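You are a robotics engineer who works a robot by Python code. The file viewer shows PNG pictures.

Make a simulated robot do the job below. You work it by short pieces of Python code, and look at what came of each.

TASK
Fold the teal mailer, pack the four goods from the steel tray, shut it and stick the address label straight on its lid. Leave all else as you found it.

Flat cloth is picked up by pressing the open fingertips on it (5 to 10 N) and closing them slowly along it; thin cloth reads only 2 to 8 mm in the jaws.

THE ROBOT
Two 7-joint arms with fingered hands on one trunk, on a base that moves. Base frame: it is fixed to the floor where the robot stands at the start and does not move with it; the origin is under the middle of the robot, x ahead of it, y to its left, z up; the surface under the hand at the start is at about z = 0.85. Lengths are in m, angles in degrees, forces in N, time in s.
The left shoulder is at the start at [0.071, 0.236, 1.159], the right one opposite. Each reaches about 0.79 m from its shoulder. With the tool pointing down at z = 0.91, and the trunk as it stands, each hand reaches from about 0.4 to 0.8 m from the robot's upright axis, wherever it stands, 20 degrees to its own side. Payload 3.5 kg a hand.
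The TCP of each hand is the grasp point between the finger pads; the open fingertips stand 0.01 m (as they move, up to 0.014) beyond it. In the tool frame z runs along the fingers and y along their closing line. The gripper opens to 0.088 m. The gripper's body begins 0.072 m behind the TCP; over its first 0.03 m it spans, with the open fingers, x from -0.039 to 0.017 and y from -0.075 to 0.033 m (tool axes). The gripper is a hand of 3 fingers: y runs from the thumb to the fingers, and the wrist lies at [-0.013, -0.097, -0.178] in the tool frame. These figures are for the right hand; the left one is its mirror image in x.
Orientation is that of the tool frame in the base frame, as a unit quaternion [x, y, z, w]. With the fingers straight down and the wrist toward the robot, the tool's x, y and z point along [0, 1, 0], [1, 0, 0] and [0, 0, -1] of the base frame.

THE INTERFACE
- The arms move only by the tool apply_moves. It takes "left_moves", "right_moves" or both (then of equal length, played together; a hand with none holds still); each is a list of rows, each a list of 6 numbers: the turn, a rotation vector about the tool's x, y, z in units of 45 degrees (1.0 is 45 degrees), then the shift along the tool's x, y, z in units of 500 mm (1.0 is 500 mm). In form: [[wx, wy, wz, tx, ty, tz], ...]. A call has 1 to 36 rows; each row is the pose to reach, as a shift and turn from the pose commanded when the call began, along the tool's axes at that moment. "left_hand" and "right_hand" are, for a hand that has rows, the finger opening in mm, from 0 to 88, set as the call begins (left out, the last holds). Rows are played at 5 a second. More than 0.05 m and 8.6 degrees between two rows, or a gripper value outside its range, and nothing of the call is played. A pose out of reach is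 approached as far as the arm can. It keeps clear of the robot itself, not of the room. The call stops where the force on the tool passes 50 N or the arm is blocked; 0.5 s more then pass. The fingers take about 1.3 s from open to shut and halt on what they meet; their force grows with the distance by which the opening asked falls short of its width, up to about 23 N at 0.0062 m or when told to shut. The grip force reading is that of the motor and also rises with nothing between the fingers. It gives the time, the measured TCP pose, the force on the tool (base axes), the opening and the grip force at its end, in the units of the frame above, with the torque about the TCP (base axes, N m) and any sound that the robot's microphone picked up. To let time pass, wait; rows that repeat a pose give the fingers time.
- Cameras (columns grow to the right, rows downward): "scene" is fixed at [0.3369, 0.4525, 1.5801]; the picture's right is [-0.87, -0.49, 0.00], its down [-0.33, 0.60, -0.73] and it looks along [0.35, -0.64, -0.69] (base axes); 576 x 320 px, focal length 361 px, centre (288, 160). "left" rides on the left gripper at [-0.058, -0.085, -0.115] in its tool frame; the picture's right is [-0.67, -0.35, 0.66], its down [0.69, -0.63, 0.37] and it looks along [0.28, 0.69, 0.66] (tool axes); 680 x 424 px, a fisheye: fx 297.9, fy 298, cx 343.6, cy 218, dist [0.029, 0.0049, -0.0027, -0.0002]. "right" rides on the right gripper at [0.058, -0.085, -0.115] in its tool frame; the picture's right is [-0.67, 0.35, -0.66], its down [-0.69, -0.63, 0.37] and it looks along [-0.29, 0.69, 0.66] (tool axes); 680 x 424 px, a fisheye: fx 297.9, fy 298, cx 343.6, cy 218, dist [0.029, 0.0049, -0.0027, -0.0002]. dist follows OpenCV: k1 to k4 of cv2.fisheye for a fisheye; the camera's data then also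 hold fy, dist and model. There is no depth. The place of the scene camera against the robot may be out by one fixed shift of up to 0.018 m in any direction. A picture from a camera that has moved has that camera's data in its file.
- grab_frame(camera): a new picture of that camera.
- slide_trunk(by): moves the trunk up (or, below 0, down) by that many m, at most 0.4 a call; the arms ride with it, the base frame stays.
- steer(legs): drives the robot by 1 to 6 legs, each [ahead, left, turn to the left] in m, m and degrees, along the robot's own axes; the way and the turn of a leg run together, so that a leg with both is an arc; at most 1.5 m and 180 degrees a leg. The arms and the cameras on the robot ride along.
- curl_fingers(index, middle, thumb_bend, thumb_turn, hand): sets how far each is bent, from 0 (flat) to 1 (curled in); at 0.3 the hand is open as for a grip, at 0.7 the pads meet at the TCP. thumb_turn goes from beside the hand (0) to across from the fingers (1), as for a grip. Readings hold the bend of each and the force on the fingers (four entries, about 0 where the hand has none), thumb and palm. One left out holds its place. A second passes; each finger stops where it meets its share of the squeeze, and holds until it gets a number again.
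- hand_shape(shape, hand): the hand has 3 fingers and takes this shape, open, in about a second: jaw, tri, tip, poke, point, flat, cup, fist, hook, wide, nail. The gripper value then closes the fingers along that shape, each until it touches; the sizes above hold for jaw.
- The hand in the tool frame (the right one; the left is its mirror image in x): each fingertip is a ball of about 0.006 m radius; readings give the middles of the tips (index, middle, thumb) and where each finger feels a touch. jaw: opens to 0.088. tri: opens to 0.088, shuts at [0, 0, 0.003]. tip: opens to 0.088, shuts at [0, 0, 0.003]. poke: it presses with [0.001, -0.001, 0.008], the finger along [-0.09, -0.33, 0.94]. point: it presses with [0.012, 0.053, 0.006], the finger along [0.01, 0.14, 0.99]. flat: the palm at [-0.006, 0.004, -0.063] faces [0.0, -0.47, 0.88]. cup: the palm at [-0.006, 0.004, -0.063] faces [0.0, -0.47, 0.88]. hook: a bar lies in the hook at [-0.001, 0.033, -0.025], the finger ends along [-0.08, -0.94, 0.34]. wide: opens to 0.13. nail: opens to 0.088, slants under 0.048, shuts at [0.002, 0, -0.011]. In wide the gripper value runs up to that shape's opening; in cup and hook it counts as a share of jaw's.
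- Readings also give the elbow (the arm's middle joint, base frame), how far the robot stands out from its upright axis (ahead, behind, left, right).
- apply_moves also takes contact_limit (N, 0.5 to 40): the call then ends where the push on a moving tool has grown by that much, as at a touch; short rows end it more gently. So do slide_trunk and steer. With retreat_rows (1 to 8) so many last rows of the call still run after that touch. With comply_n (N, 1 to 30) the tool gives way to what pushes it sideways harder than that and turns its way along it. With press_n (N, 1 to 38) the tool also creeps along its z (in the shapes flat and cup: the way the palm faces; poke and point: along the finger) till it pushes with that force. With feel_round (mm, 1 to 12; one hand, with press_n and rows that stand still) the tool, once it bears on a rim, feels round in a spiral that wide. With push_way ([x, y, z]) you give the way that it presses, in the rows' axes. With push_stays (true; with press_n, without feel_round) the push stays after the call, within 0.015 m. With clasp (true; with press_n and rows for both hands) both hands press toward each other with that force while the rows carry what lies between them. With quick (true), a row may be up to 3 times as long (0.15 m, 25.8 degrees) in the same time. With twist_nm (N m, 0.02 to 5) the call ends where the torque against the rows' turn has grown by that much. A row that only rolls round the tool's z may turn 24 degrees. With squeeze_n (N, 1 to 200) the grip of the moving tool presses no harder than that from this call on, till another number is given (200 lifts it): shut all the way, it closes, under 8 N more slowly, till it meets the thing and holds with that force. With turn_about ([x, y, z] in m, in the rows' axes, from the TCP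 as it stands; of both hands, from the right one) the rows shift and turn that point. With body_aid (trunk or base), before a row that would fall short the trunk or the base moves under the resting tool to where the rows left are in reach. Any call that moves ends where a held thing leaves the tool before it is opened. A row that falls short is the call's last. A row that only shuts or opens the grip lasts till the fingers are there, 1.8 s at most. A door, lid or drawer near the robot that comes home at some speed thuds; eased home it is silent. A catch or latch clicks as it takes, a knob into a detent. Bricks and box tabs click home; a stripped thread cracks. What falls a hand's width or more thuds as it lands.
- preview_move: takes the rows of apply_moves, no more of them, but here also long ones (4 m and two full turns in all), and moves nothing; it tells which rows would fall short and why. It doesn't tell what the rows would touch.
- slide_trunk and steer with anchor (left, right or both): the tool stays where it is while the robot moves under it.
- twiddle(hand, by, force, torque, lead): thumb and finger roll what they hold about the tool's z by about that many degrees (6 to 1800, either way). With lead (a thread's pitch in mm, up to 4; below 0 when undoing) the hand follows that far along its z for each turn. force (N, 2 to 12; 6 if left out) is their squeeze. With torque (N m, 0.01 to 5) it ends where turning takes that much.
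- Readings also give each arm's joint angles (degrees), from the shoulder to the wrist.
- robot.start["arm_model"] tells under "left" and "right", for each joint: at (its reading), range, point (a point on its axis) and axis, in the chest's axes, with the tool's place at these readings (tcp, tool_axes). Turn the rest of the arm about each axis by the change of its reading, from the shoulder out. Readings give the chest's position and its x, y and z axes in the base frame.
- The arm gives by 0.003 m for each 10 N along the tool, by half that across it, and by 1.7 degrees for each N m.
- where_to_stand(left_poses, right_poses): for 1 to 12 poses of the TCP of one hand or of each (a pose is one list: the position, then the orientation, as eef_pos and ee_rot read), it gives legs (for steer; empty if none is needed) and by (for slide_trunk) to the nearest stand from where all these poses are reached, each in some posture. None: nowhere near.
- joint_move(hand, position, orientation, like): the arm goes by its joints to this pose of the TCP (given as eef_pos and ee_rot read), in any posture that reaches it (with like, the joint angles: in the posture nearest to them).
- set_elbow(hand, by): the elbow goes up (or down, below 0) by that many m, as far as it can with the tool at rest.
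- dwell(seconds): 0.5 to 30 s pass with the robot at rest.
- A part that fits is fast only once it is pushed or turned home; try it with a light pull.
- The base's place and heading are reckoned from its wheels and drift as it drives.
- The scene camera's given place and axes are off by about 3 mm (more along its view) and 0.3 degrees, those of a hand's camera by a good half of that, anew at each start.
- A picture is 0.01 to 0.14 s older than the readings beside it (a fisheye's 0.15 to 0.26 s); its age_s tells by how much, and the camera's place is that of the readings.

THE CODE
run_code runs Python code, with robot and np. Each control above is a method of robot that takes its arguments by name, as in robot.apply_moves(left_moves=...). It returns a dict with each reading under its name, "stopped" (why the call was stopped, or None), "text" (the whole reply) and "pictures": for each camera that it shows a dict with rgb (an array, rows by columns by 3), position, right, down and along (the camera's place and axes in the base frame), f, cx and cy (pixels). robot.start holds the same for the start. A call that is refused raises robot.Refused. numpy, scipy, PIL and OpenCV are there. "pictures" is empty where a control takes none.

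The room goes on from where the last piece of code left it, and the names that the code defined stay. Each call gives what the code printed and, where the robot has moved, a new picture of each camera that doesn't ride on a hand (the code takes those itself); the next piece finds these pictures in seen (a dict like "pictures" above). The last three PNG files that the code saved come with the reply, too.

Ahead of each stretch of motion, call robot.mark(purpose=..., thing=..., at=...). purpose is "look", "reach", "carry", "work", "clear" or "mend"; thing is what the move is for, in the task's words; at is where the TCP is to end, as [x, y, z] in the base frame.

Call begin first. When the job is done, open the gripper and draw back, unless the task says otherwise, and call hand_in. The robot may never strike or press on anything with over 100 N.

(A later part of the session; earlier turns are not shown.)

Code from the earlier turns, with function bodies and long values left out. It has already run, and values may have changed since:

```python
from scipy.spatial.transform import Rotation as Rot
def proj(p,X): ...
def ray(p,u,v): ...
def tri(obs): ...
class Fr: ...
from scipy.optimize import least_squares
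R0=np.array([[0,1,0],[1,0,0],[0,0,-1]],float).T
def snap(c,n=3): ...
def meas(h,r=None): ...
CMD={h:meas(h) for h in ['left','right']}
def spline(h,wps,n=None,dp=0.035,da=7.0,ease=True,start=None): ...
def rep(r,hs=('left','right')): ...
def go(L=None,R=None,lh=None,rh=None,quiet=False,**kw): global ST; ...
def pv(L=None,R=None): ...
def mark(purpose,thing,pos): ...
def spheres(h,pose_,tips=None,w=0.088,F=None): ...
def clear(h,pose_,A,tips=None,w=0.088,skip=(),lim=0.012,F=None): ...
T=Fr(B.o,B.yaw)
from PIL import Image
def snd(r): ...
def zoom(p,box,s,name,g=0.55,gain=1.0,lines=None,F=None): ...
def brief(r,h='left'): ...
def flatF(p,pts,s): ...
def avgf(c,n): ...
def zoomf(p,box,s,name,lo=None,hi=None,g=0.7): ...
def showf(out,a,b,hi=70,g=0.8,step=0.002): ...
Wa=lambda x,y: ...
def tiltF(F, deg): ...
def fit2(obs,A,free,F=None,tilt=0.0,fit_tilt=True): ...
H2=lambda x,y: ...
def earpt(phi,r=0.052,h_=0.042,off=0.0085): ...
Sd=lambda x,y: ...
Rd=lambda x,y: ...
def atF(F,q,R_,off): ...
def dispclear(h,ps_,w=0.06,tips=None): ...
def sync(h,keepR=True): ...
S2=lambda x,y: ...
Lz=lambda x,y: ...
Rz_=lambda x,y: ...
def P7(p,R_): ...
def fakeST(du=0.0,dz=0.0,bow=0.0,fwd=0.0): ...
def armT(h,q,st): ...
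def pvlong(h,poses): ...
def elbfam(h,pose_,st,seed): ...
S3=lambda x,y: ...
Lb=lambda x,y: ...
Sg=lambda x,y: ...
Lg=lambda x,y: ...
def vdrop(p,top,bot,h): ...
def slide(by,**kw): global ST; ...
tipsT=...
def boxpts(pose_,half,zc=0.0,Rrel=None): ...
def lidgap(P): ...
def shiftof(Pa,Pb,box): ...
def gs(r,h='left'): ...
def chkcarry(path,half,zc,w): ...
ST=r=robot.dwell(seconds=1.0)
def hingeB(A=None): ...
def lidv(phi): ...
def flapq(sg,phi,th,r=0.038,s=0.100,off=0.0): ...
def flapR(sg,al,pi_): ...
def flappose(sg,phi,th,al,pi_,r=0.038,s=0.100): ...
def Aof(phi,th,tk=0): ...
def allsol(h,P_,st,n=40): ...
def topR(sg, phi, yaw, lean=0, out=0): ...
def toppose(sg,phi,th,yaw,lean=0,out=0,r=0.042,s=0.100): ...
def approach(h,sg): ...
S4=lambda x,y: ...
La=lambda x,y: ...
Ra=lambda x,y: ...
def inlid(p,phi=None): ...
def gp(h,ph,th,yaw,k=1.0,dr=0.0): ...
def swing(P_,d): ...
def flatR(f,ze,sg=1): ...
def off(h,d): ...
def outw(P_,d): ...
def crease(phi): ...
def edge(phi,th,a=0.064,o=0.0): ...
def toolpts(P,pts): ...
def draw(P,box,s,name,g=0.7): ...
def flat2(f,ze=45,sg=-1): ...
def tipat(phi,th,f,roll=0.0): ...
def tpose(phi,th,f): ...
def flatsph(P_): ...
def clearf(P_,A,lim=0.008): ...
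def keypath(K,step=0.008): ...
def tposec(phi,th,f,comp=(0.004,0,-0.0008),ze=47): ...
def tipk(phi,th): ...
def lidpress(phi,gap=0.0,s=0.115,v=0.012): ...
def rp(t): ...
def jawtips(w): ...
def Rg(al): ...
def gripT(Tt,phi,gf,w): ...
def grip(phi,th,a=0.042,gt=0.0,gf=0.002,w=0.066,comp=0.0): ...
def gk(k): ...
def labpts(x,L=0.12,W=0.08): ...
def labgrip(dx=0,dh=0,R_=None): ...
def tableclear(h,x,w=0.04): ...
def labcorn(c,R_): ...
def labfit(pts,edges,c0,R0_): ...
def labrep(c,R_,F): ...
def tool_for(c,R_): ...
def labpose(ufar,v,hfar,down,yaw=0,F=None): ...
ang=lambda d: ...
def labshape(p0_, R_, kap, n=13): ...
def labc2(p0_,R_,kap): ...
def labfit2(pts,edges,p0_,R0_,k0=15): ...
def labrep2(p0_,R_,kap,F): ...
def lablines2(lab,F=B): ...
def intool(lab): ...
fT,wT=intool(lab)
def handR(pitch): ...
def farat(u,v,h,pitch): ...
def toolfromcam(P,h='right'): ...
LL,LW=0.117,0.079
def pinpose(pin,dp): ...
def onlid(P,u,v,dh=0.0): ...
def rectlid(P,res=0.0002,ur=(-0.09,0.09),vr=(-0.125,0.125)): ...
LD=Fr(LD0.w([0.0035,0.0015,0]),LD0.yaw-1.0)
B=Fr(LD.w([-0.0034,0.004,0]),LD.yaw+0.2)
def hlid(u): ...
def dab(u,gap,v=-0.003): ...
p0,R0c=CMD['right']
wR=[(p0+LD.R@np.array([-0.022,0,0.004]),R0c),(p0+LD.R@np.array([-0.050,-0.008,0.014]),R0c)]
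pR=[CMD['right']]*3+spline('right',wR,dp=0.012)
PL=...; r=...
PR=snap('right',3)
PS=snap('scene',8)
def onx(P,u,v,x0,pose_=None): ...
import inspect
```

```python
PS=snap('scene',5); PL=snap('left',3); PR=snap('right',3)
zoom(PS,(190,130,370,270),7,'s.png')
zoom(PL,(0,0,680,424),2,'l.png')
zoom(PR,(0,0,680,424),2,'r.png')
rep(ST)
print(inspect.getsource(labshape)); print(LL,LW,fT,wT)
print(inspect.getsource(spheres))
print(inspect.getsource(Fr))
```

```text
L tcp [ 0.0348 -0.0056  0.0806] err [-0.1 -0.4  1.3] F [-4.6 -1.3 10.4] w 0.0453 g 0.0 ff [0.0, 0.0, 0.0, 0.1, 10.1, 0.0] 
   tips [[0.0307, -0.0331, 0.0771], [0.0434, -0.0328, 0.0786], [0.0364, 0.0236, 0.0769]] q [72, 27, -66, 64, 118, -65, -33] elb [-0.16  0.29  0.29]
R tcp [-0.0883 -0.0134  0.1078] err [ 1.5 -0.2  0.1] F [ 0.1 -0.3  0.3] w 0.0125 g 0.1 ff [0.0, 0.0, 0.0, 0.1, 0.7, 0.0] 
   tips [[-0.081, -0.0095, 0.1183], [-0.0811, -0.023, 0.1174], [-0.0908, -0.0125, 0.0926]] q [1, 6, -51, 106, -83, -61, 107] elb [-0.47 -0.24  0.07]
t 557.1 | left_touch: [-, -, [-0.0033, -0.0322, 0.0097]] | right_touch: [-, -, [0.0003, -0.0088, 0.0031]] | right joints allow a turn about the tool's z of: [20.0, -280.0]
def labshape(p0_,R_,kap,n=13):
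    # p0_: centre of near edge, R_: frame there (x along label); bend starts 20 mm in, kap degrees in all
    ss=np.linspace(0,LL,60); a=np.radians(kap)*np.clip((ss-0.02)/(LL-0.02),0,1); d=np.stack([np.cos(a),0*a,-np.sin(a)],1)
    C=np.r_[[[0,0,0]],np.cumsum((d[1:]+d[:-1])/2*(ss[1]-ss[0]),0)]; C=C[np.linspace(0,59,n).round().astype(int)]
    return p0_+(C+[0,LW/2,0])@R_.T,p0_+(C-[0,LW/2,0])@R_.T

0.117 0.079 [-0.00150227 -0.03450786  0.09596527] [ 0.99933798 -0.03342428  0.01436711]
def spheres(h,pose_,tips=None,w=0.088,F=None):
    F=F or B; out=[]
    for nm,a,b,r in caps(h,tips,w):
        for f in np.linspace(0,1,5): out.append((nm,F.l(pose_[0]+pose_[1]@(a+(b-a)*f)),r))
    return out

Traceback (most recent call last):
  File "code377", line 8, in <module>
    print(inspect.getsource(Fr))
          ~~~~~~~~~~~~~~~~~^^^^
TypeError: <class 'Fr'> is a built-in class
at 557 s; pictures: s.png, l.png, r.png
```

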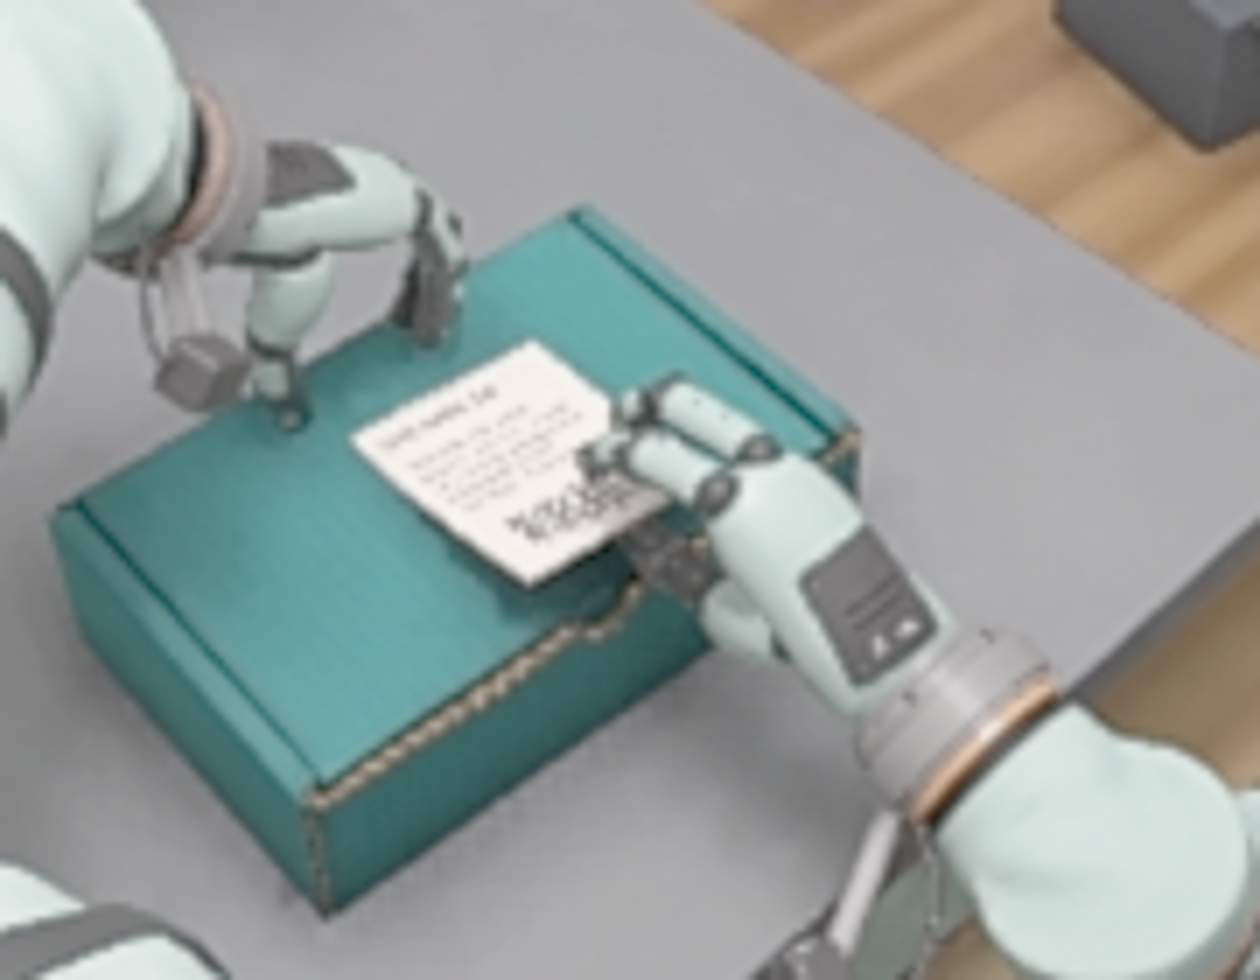

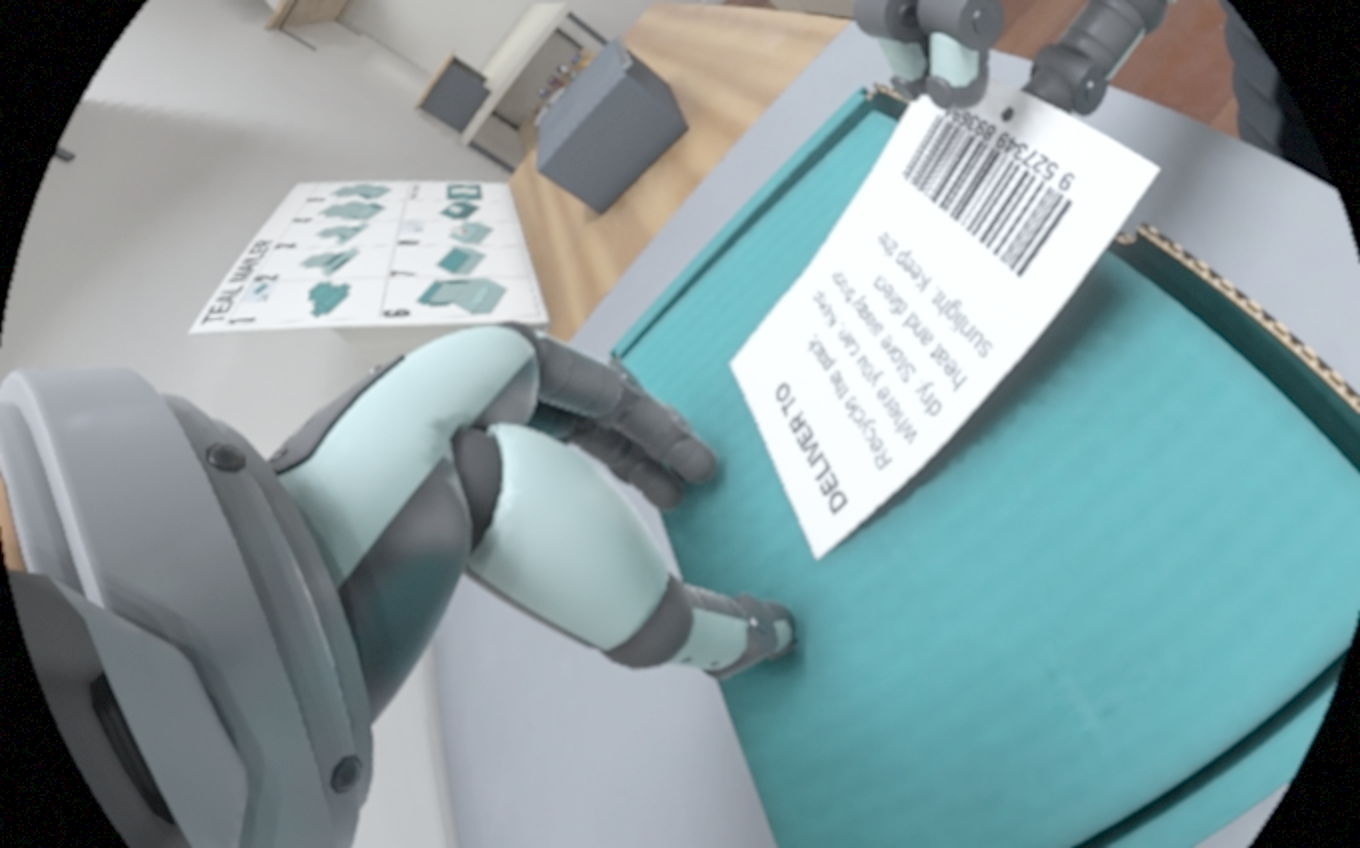

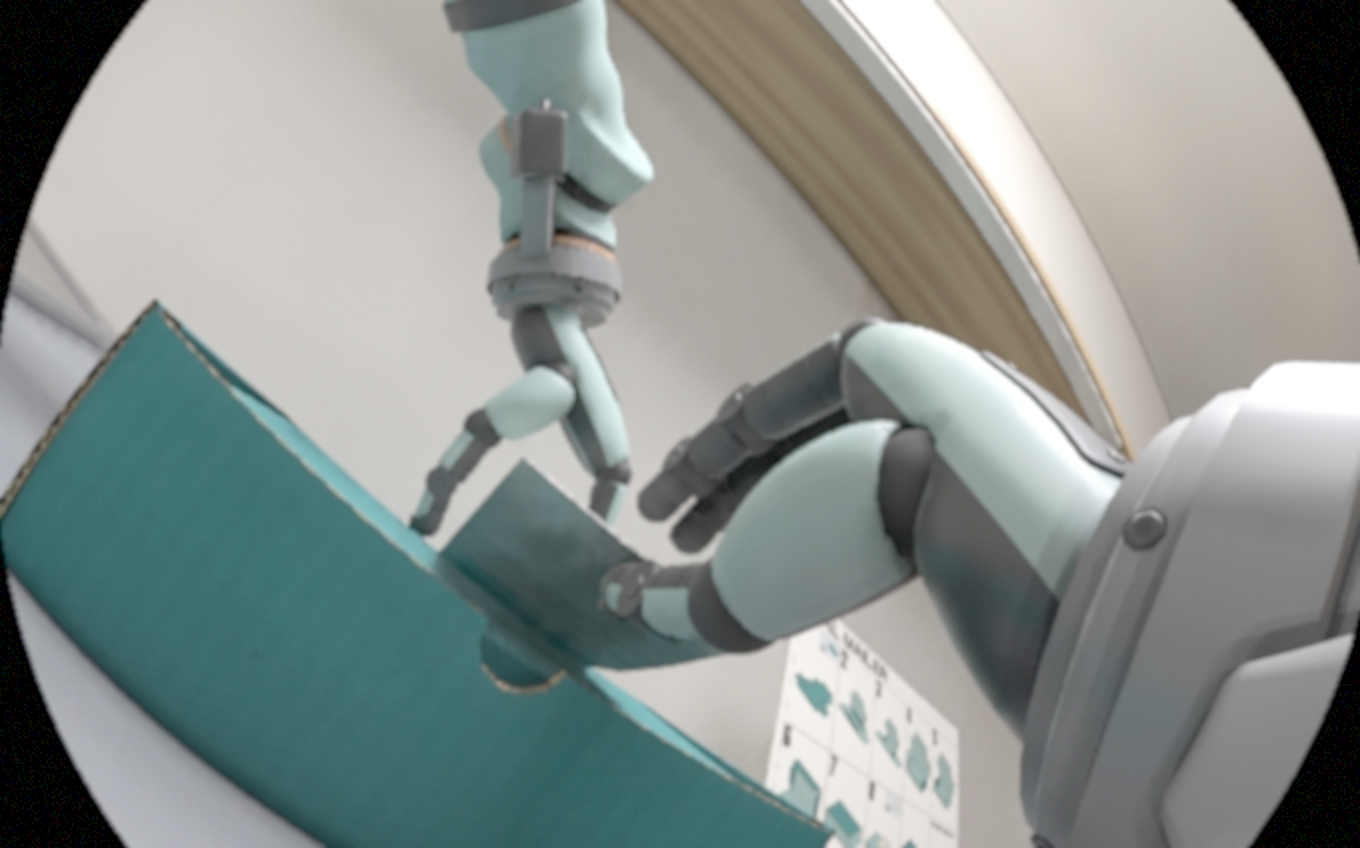

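```python
LD_old=LD
print([a for a in dir(LD) if not a.startswith('_')], LD.yaw, LD.w([0,0,0]))
cs=[(0.071,0.106,78,502),(0.071,-0.106,572,220),(-0.072,0.106,322,780),(-0.072,-0.106,832,443)]
for u,v,x,y in cs:
    print((u,v), onlid(PS,190+x/7,130+y/7).round(4))
def mkF(x): return Fr(LD_old.w([x[0],x[1],0]),LD_old.yaw+x[2])
def f(x):
    F=mkF(x); r=[]
    for u,v,X,Y in cs:
        r+=list(proj(PS,F.w([u,v,hlid(u)]))+0.5-[190+X/7,130+Y/7])
    return r
s=least_squares(f,[0,0,0],x_scale=[1e-3,1e-3,1]); print(s.x.round(4),np.round(s.fun,2))
LD=mkF(s.x)
lidl=lambda:[(np.array([a[0],a[1],hlid(a[0])]),np.array([b[0],b[1],hlid(b[0])]),(255,0,0)) for a,b in [((0.071,0.106),(0.071,-0.106)),((0.071,-0.106),(-0.072,-0.106)),((-0.072,-0.106),(-0.072,0.106)),((-0.072,0.106),(0.071,0.106))]]
zoom(PL,(280,0,680,424),3,'l.png',lines=lidl(),F=LD)
zoom(PS,(190,130,370,270),7,'s.png',lines=lidl(),F=LD)
```

```text
['R', 'l', 'o', 'w', 'yaw'] -15.18263515842577 [7.01625269e-01 5.99033730e-04 8.52000000e-01]
(0.071, 0.106) [0.0608 0.0994 0.0696]
(0.071, -0.106) [ 0.0423 -0.114   0.069 ]
(-0.072, 0.106) [-0.0816  0.1107  0.0651]
(-0.072, -0.106) [-0.1009 -0.1028  0.0645]
[-1.9700e-02 -1.2000e-03 -5.0325e+00] [ 0.53 -0.24 -0.12  0.07  0.18  0.1  -0.64  0.25]
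at 557 s; pictures: l.png, s.png
```

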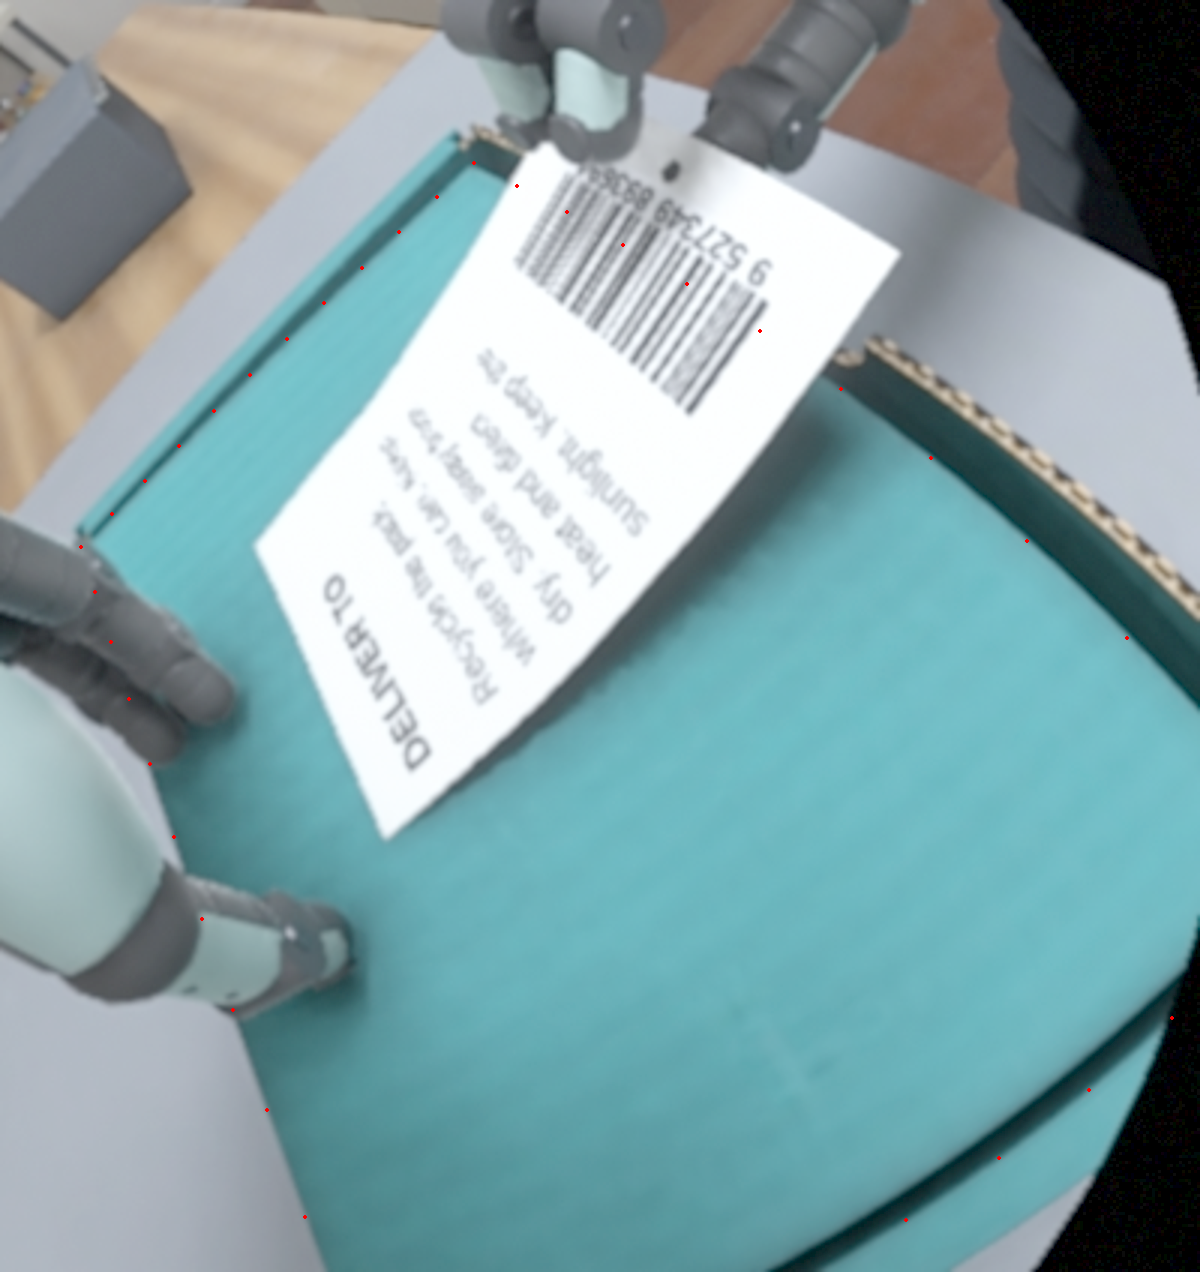

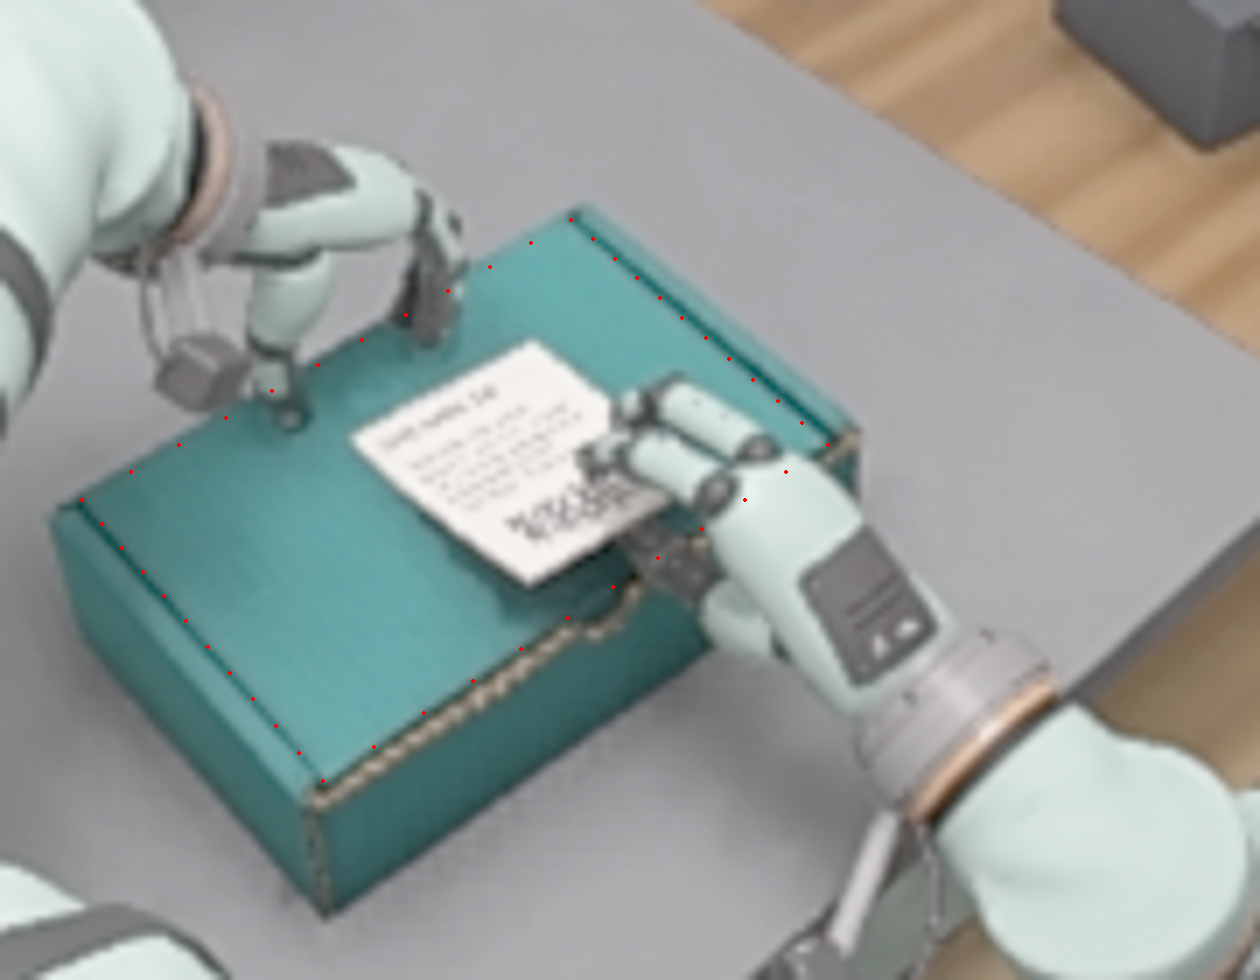

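```python
B_old=B
B=Fr(LD.w([-0.0034,0.004,0]),LD.yaw+0.2)
print('box in T',T.l(LD.w([0,0,0])).round(4),LD.yaw-T.yaw)
S=lambda x,y:(190+x/7,130+y/7); Lc=lambda x,y:(280+x/3,y/3)
for k,a,b in (('FL',(350,439),(386,840)),('FR',(533,340),(254,545)),('NL',(530,585),(900,253))):
    X,e=tri([(PS,S(*a)[0]-.5,S(*a)[1]-.5),(PL,Lc(*b)[0]-.5,Lc(*b)[1]-.5)]); print(k,LD.l(X).round(4),np.round(e,4), 'onlid L',onlid(PL,*Lc(*b)).round(4),'S',onlid(PS,*S(*a)).round(4))
pR,RR=meas('right'); print('R tcp LD',LD.l(pR).round(4), Rot.from_matrix(LD.R.T@RR@R0.T).as_euler('ZYX',degrees=True).round(1)); print(tipsT('right',LD)); print(tipsT('left',LD))
pts=[(PS,'FL',*S(350,439)),(PS,'FR',*S(533,340)),(PS,'NL',*S(530,585)),(PL,'FL',*Lc(386,840)),(PL,'FR',*Lc(254,545)),(PL,'NL',*Lc(900,253)),(PR,'NL',523/2,459/2)]
edges=[(PL,'NL','NR',*Lc(770,168)),(PS,'NL','NR',*S(660,500))]
lab=labfit2(pts,edges,LD.w([-0.085,-0.02,0.103]),LD.R@Rot.from_euler('y',22,degrees=True).as_matrix(),-10)
labrep2(*lab,LD)
zoom(PL,(280,0,680,424),3,'l.png',lines=lablines2(lab,LD),F=LD)
zoom(PR,(180,180,420,380),5,'r.png',lines=lablines2(lab,LD),F=LD)
print(ST['right_fingertips'],ST['left_fingertips'])
```

```text
box in T [-0.014   0.0092  0.    ] -3.9354784009949384
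FL [0.0264 0.0254 0.0806] [0.0002 0.0002] onlid L [0.0314 0.0187 0.0687] S [0.0355 0.0205 0.0688]
FR [ 0.0269 -0.0537  0.073 ] [0.0014 0.0014] onlid L [ 0.0274 -0.0573  0.0686] S [ 0.0319 -0.0572  0.0687]
NL [-0.0764  0.0258  0.1017] [0.0012 0.0012] onlid L [-0.1004 -0.0012  0.0645] S [-0.0538  0.0109  0.066 ]
R tcp LD [-0.0709 -0.0148  0.1078] [ -1.  -67.2   4.3]
[[-0.064  -0.0102  0.1183]
 [-0.0629 -0.0237  0.1174]
 [-0.0735 -0.0141  0.0926]]
[[ 0.0493 -0.0235  0.0771]
 [ 0.062  -0.0221  0.0786]
 [ 0.0499  0.0334  0.0769]]
res px [ 1.8  1.   2.3  0.8  0.4 -0.9 -0.1  2.1 -0.2 -0.8  0.7  0.2  1.8  0.
  0.7 -0.6]
yaw,roll,down [-4.  -1.1 20.9] bend -3.9 {'NL': [-0.0761, 0.0253, 0.1025], 'NR': [-0.0816, -0.0535, 0.104], 'FL': [0.0339, 0.017, 0.0639], 'FR': [0.0285, -0.0618, 0.0653]}
in tool: near edge [ 0.001  -0.0073 -0.0055] width axis [0.992 0.003 0.129] x axis [-0.129  0.031  0.991]
[[0.0045, 0.0123, 0.0026], [-0.009, 0.012, 0.0032], [0.0004, -0.015, 0.0035]] [[-0.0042, 0.0274, 0.004], [0.0086, 0.0271, 0.003], [0.0013, -0.0293, 0.0031]]
at 557 s; pictures: l.png, r.png
```

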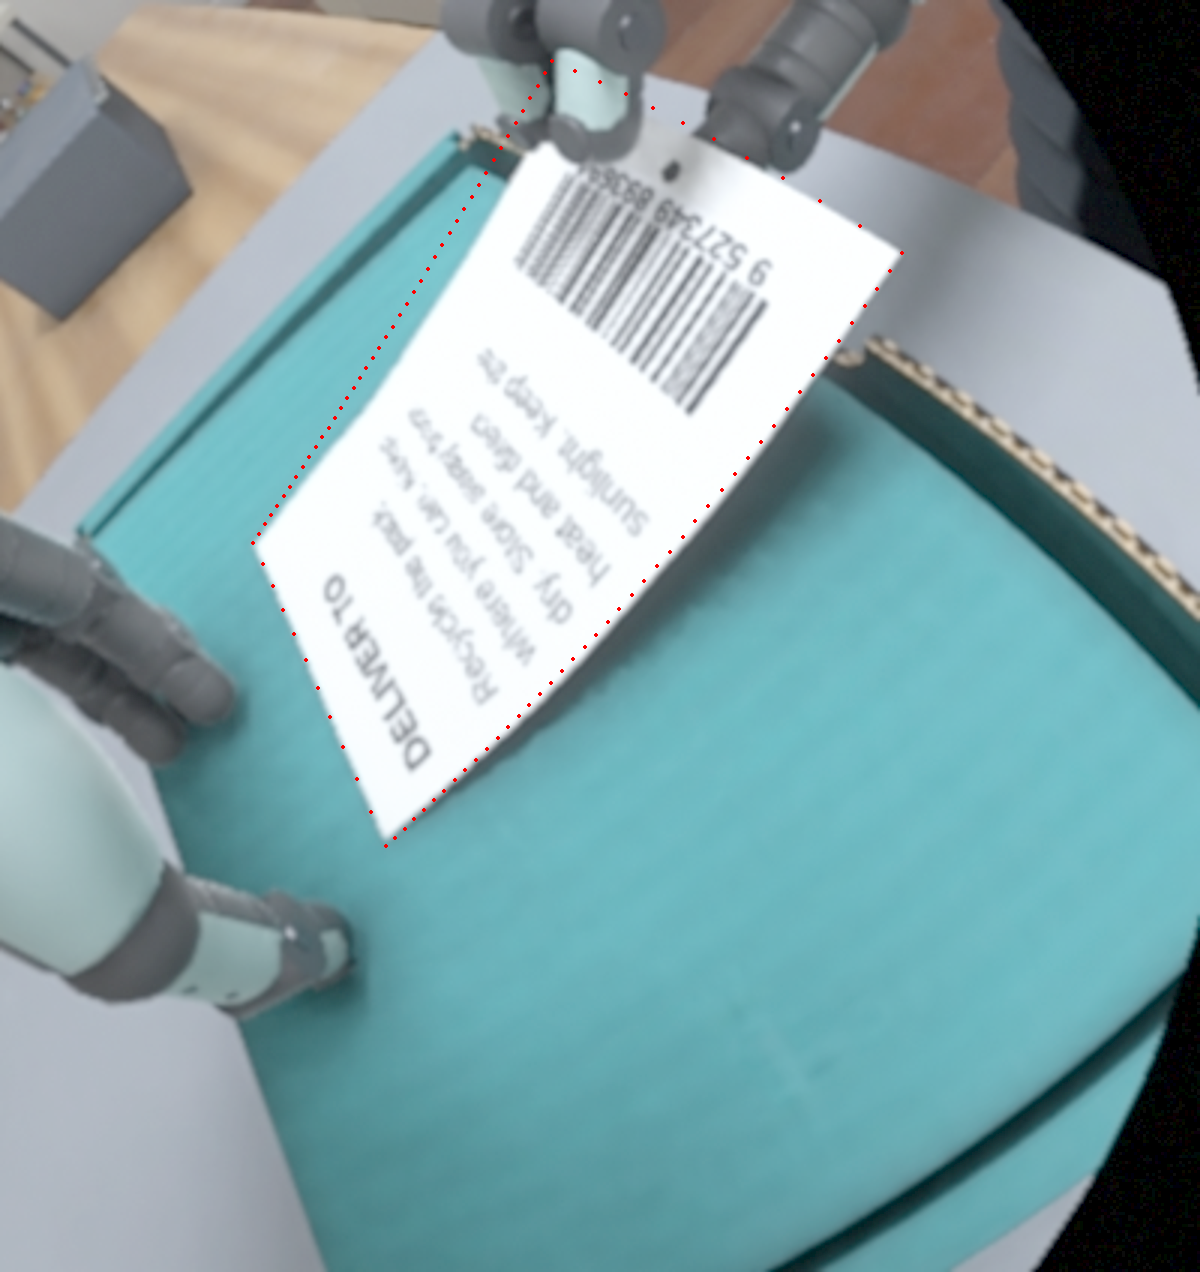

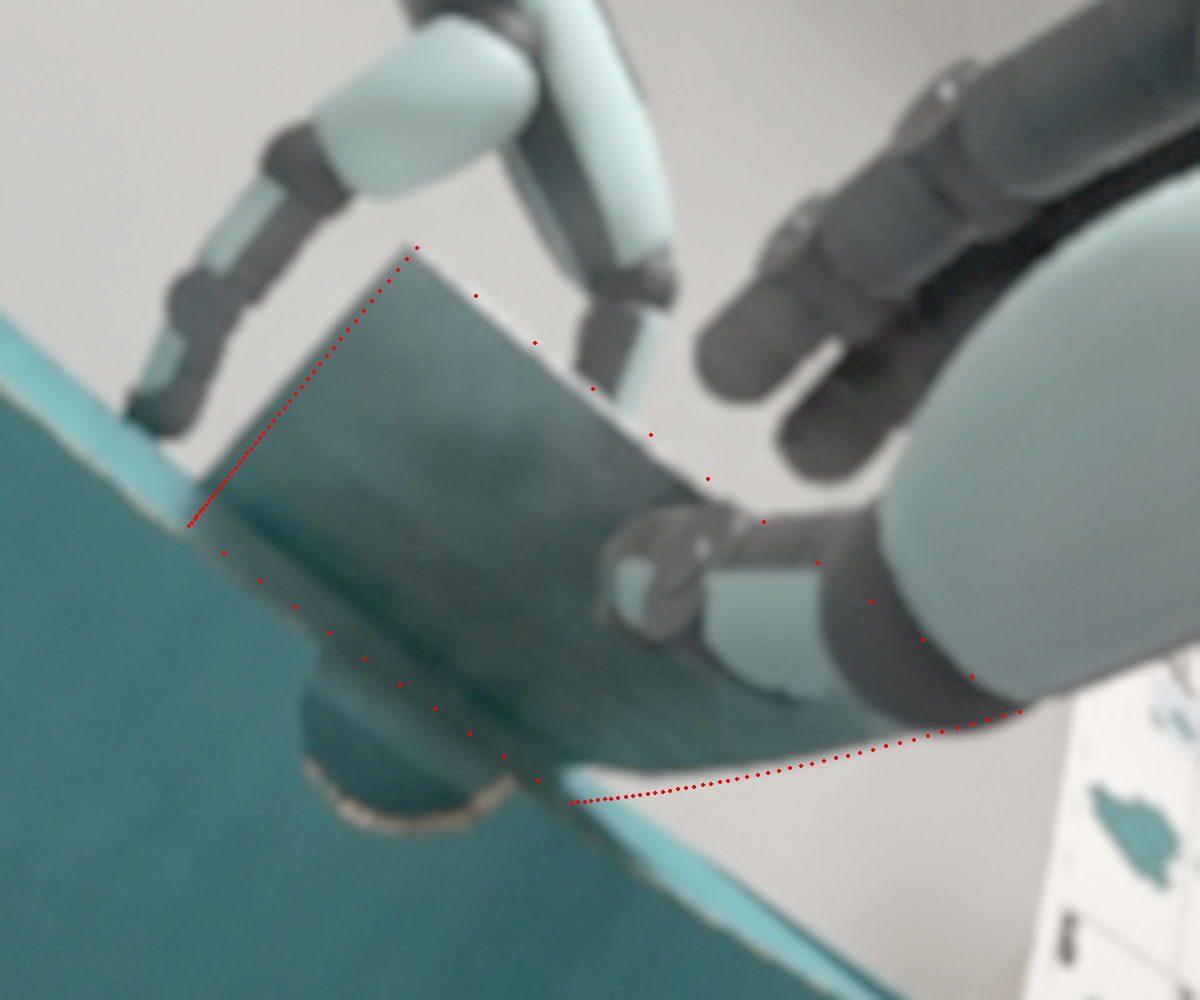

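```python
sync('right')
mark('mend','address label',CMD['right'][0])
r=go(R=[CMD['right']]*6,rh=0)
rep(r,['left'])
PL=snap('left',3); PR=snap('right',2); PS=snap('scene',3)
zoom(PL,(280,0,680,424),3,'l.png',lines=lidl(),F=LD)
zoom(PR,(180,180,420,380),5,'r.png')
```

```text
right true cmd - my cmd [0.8 0.  0.9] meas rot err [ 0.7 -0.1 -0.4]
R tcp [-0.0672 -0.0183  0.1079] err [ 1.2  0.2 -0.8] F [-0.2  0.8 -0.2] w 0.0016 g 19.6 ff [10.3, 5.2, 0.0, 0.0, 15.1, 0.0] 
   tips [[-0.0653, -0.0133, 0.1084], [-0.0639, -0.0267, 0.1078], [-0.0682, -0.0176, 0.1018]] q [1, 6, -51, 107, -83, -61, 107] elb [-0.43 -0.27  0.07]
t 559.1 | left_touch: [-, -, [-0.0017, -0.0331, 0.0108]] | right_touch: [[0.0048, -0.0019, 0.0013], [-0.0085, -0.0021, 0.0021], [0.0007, -0.0019, 0.0005]] | right joints allow a turn about the tool's z of: [20.0, -280.0]
L tcp [0.0551 0.0007 0.0804] err [0.7 0.2 1.1] F [ 1.  -0.6  8.9] w 0.0447 g 0.1 ff [0.1, 0.1, 0.0, 0.1, 9.0, 0.1] 
   tips [[0.0533, -0.027, 0.0769], [0.066, -0.0257, 0.0784], [0.0542, 0.0299, 0.0767]] q [72, 27, -66, 64, 118, -65, -34] elb [-0.17  0.28  0.29]
t 559.1 | left_touch: [-, -, [-0.0017, -0.0331, 0.0108]] | right_touch: [[0.0048, -0.0019, 0.0013], [-0.0085, -0.0021, 0.0021], [0.0007, -0.0019, 0.0005]] | right joints allow a turn about the tool's z of: [20.0, -280.0]
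at 559 s; pictures: scene, l.png, r.png
```

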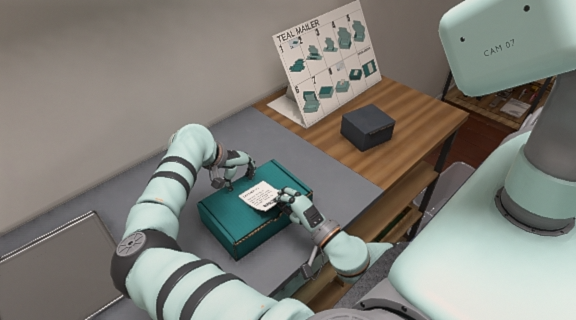

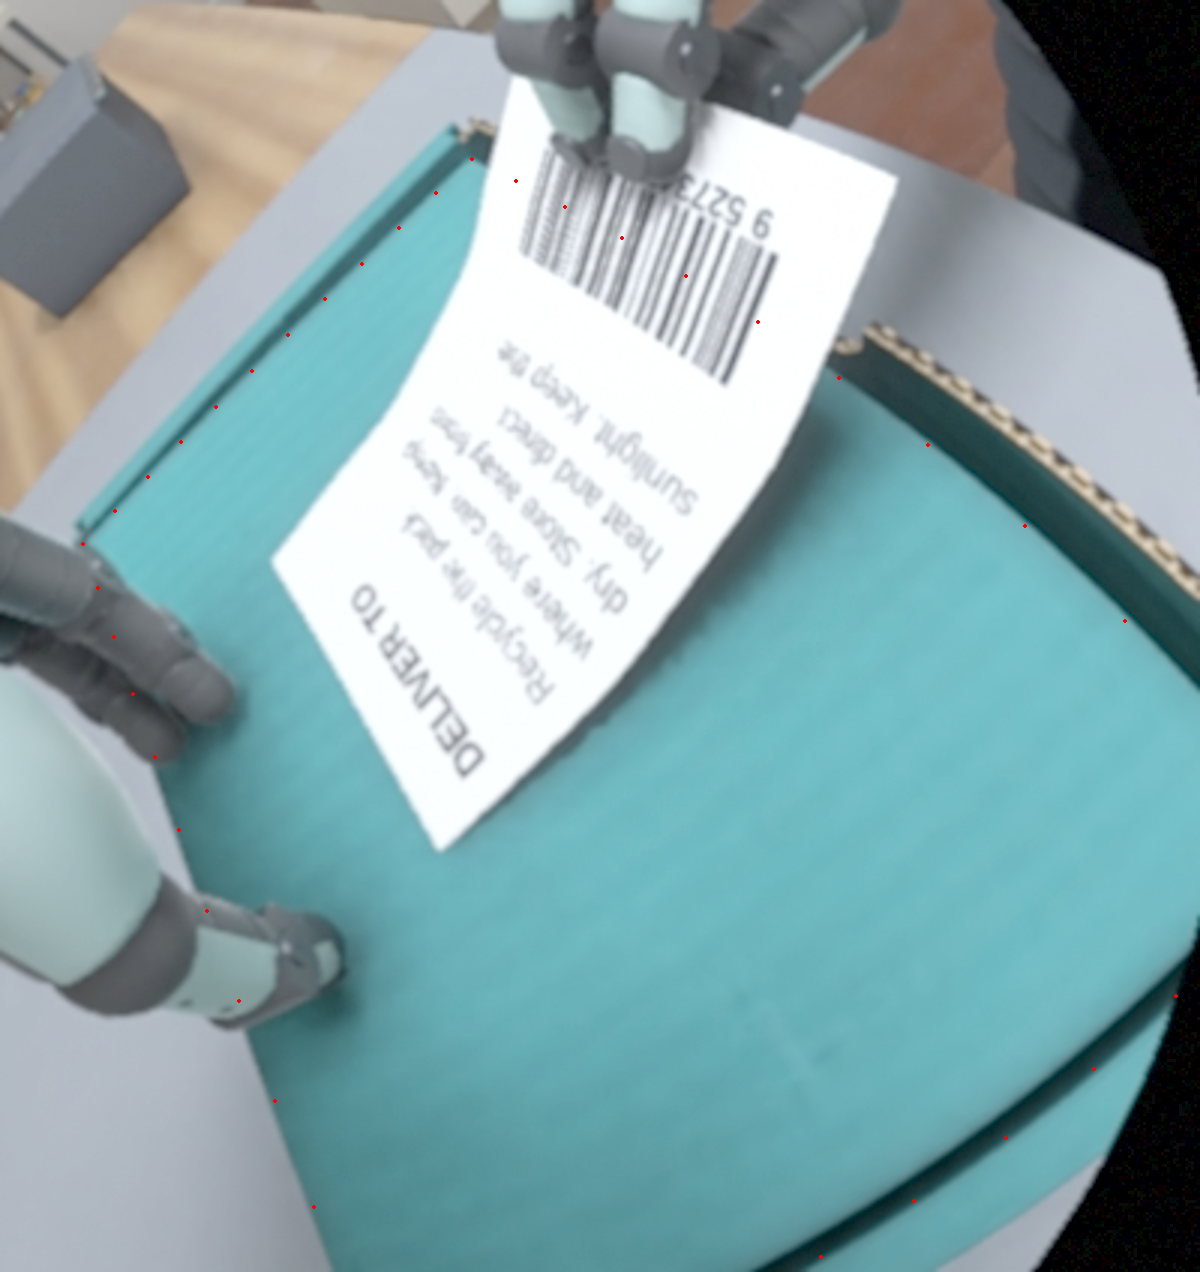

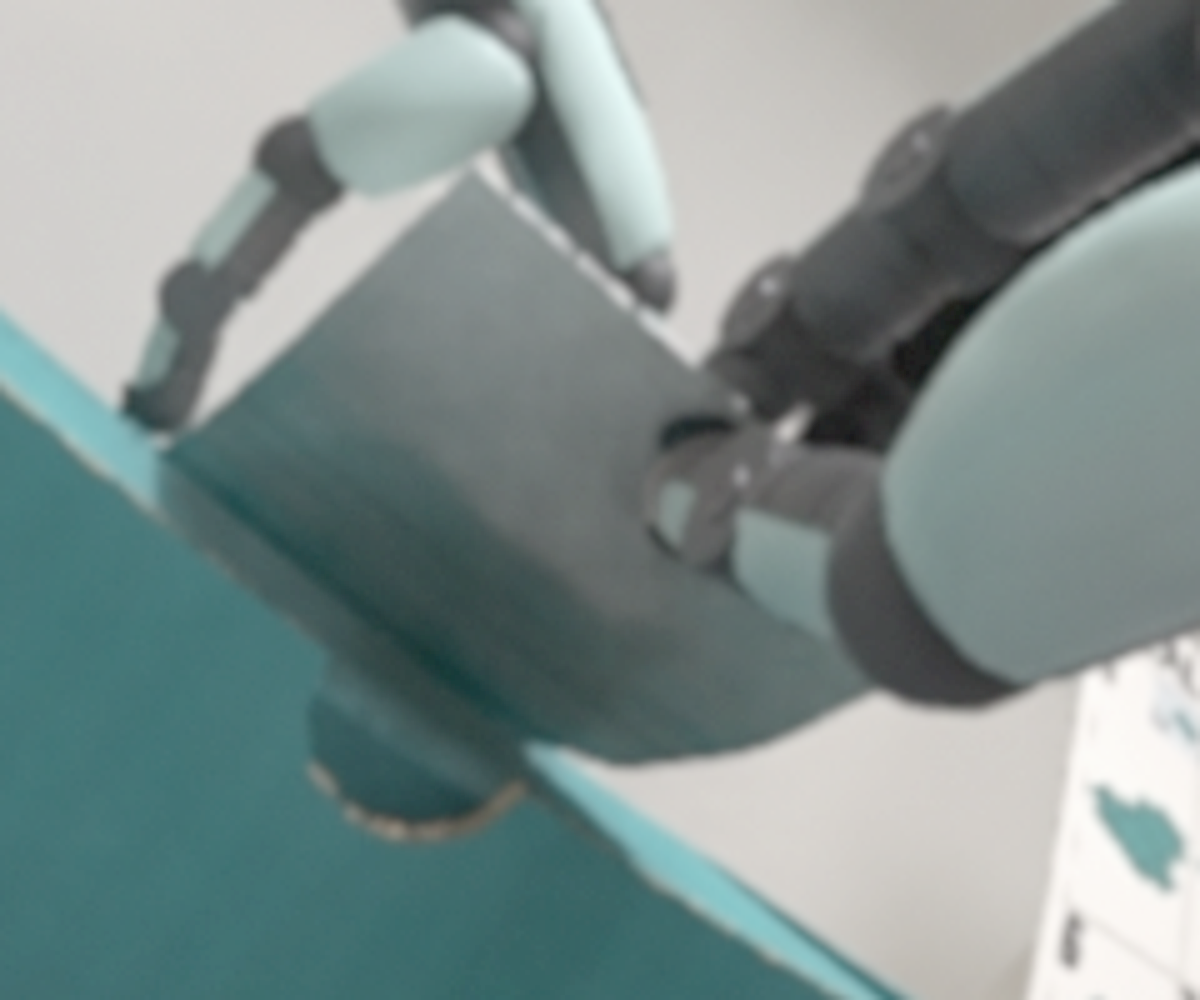

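```python
im,us,vs=rectlid(PL); Image.fromarray(im).save('rect.png')
for k,b in (('FL',(441,852)),('FR',(272,560)),('kinkL',(600,700)),('kinkR',(385,420))): print(k,onlid(PL,*Lc(*b)).round(4))
a=onlid(PL,*Lc(441,852)); b=onlid(PL,*Lc(272,560)); print('far edge yaw',np.degrees(np.arctan2(-(a-b)[0],(a-b)[1])).round(2),np.linalg.norm(a-b))
zoom(PS,(190,130,370,270),7,'s.png',lines=lidl(),F=LD)
```

```text
FL [0.0257 0.0274 0.0685]
FR [ 0.0267 -0.049   0.0685]
kinkL [-0.0082  0.0236  0.0674]
kinkR [-0.0104 -0.0567  0.0674]
far edge yaw 0.81 0.0763900043270684
at 559 s; pictures: rect.png, s.png
```

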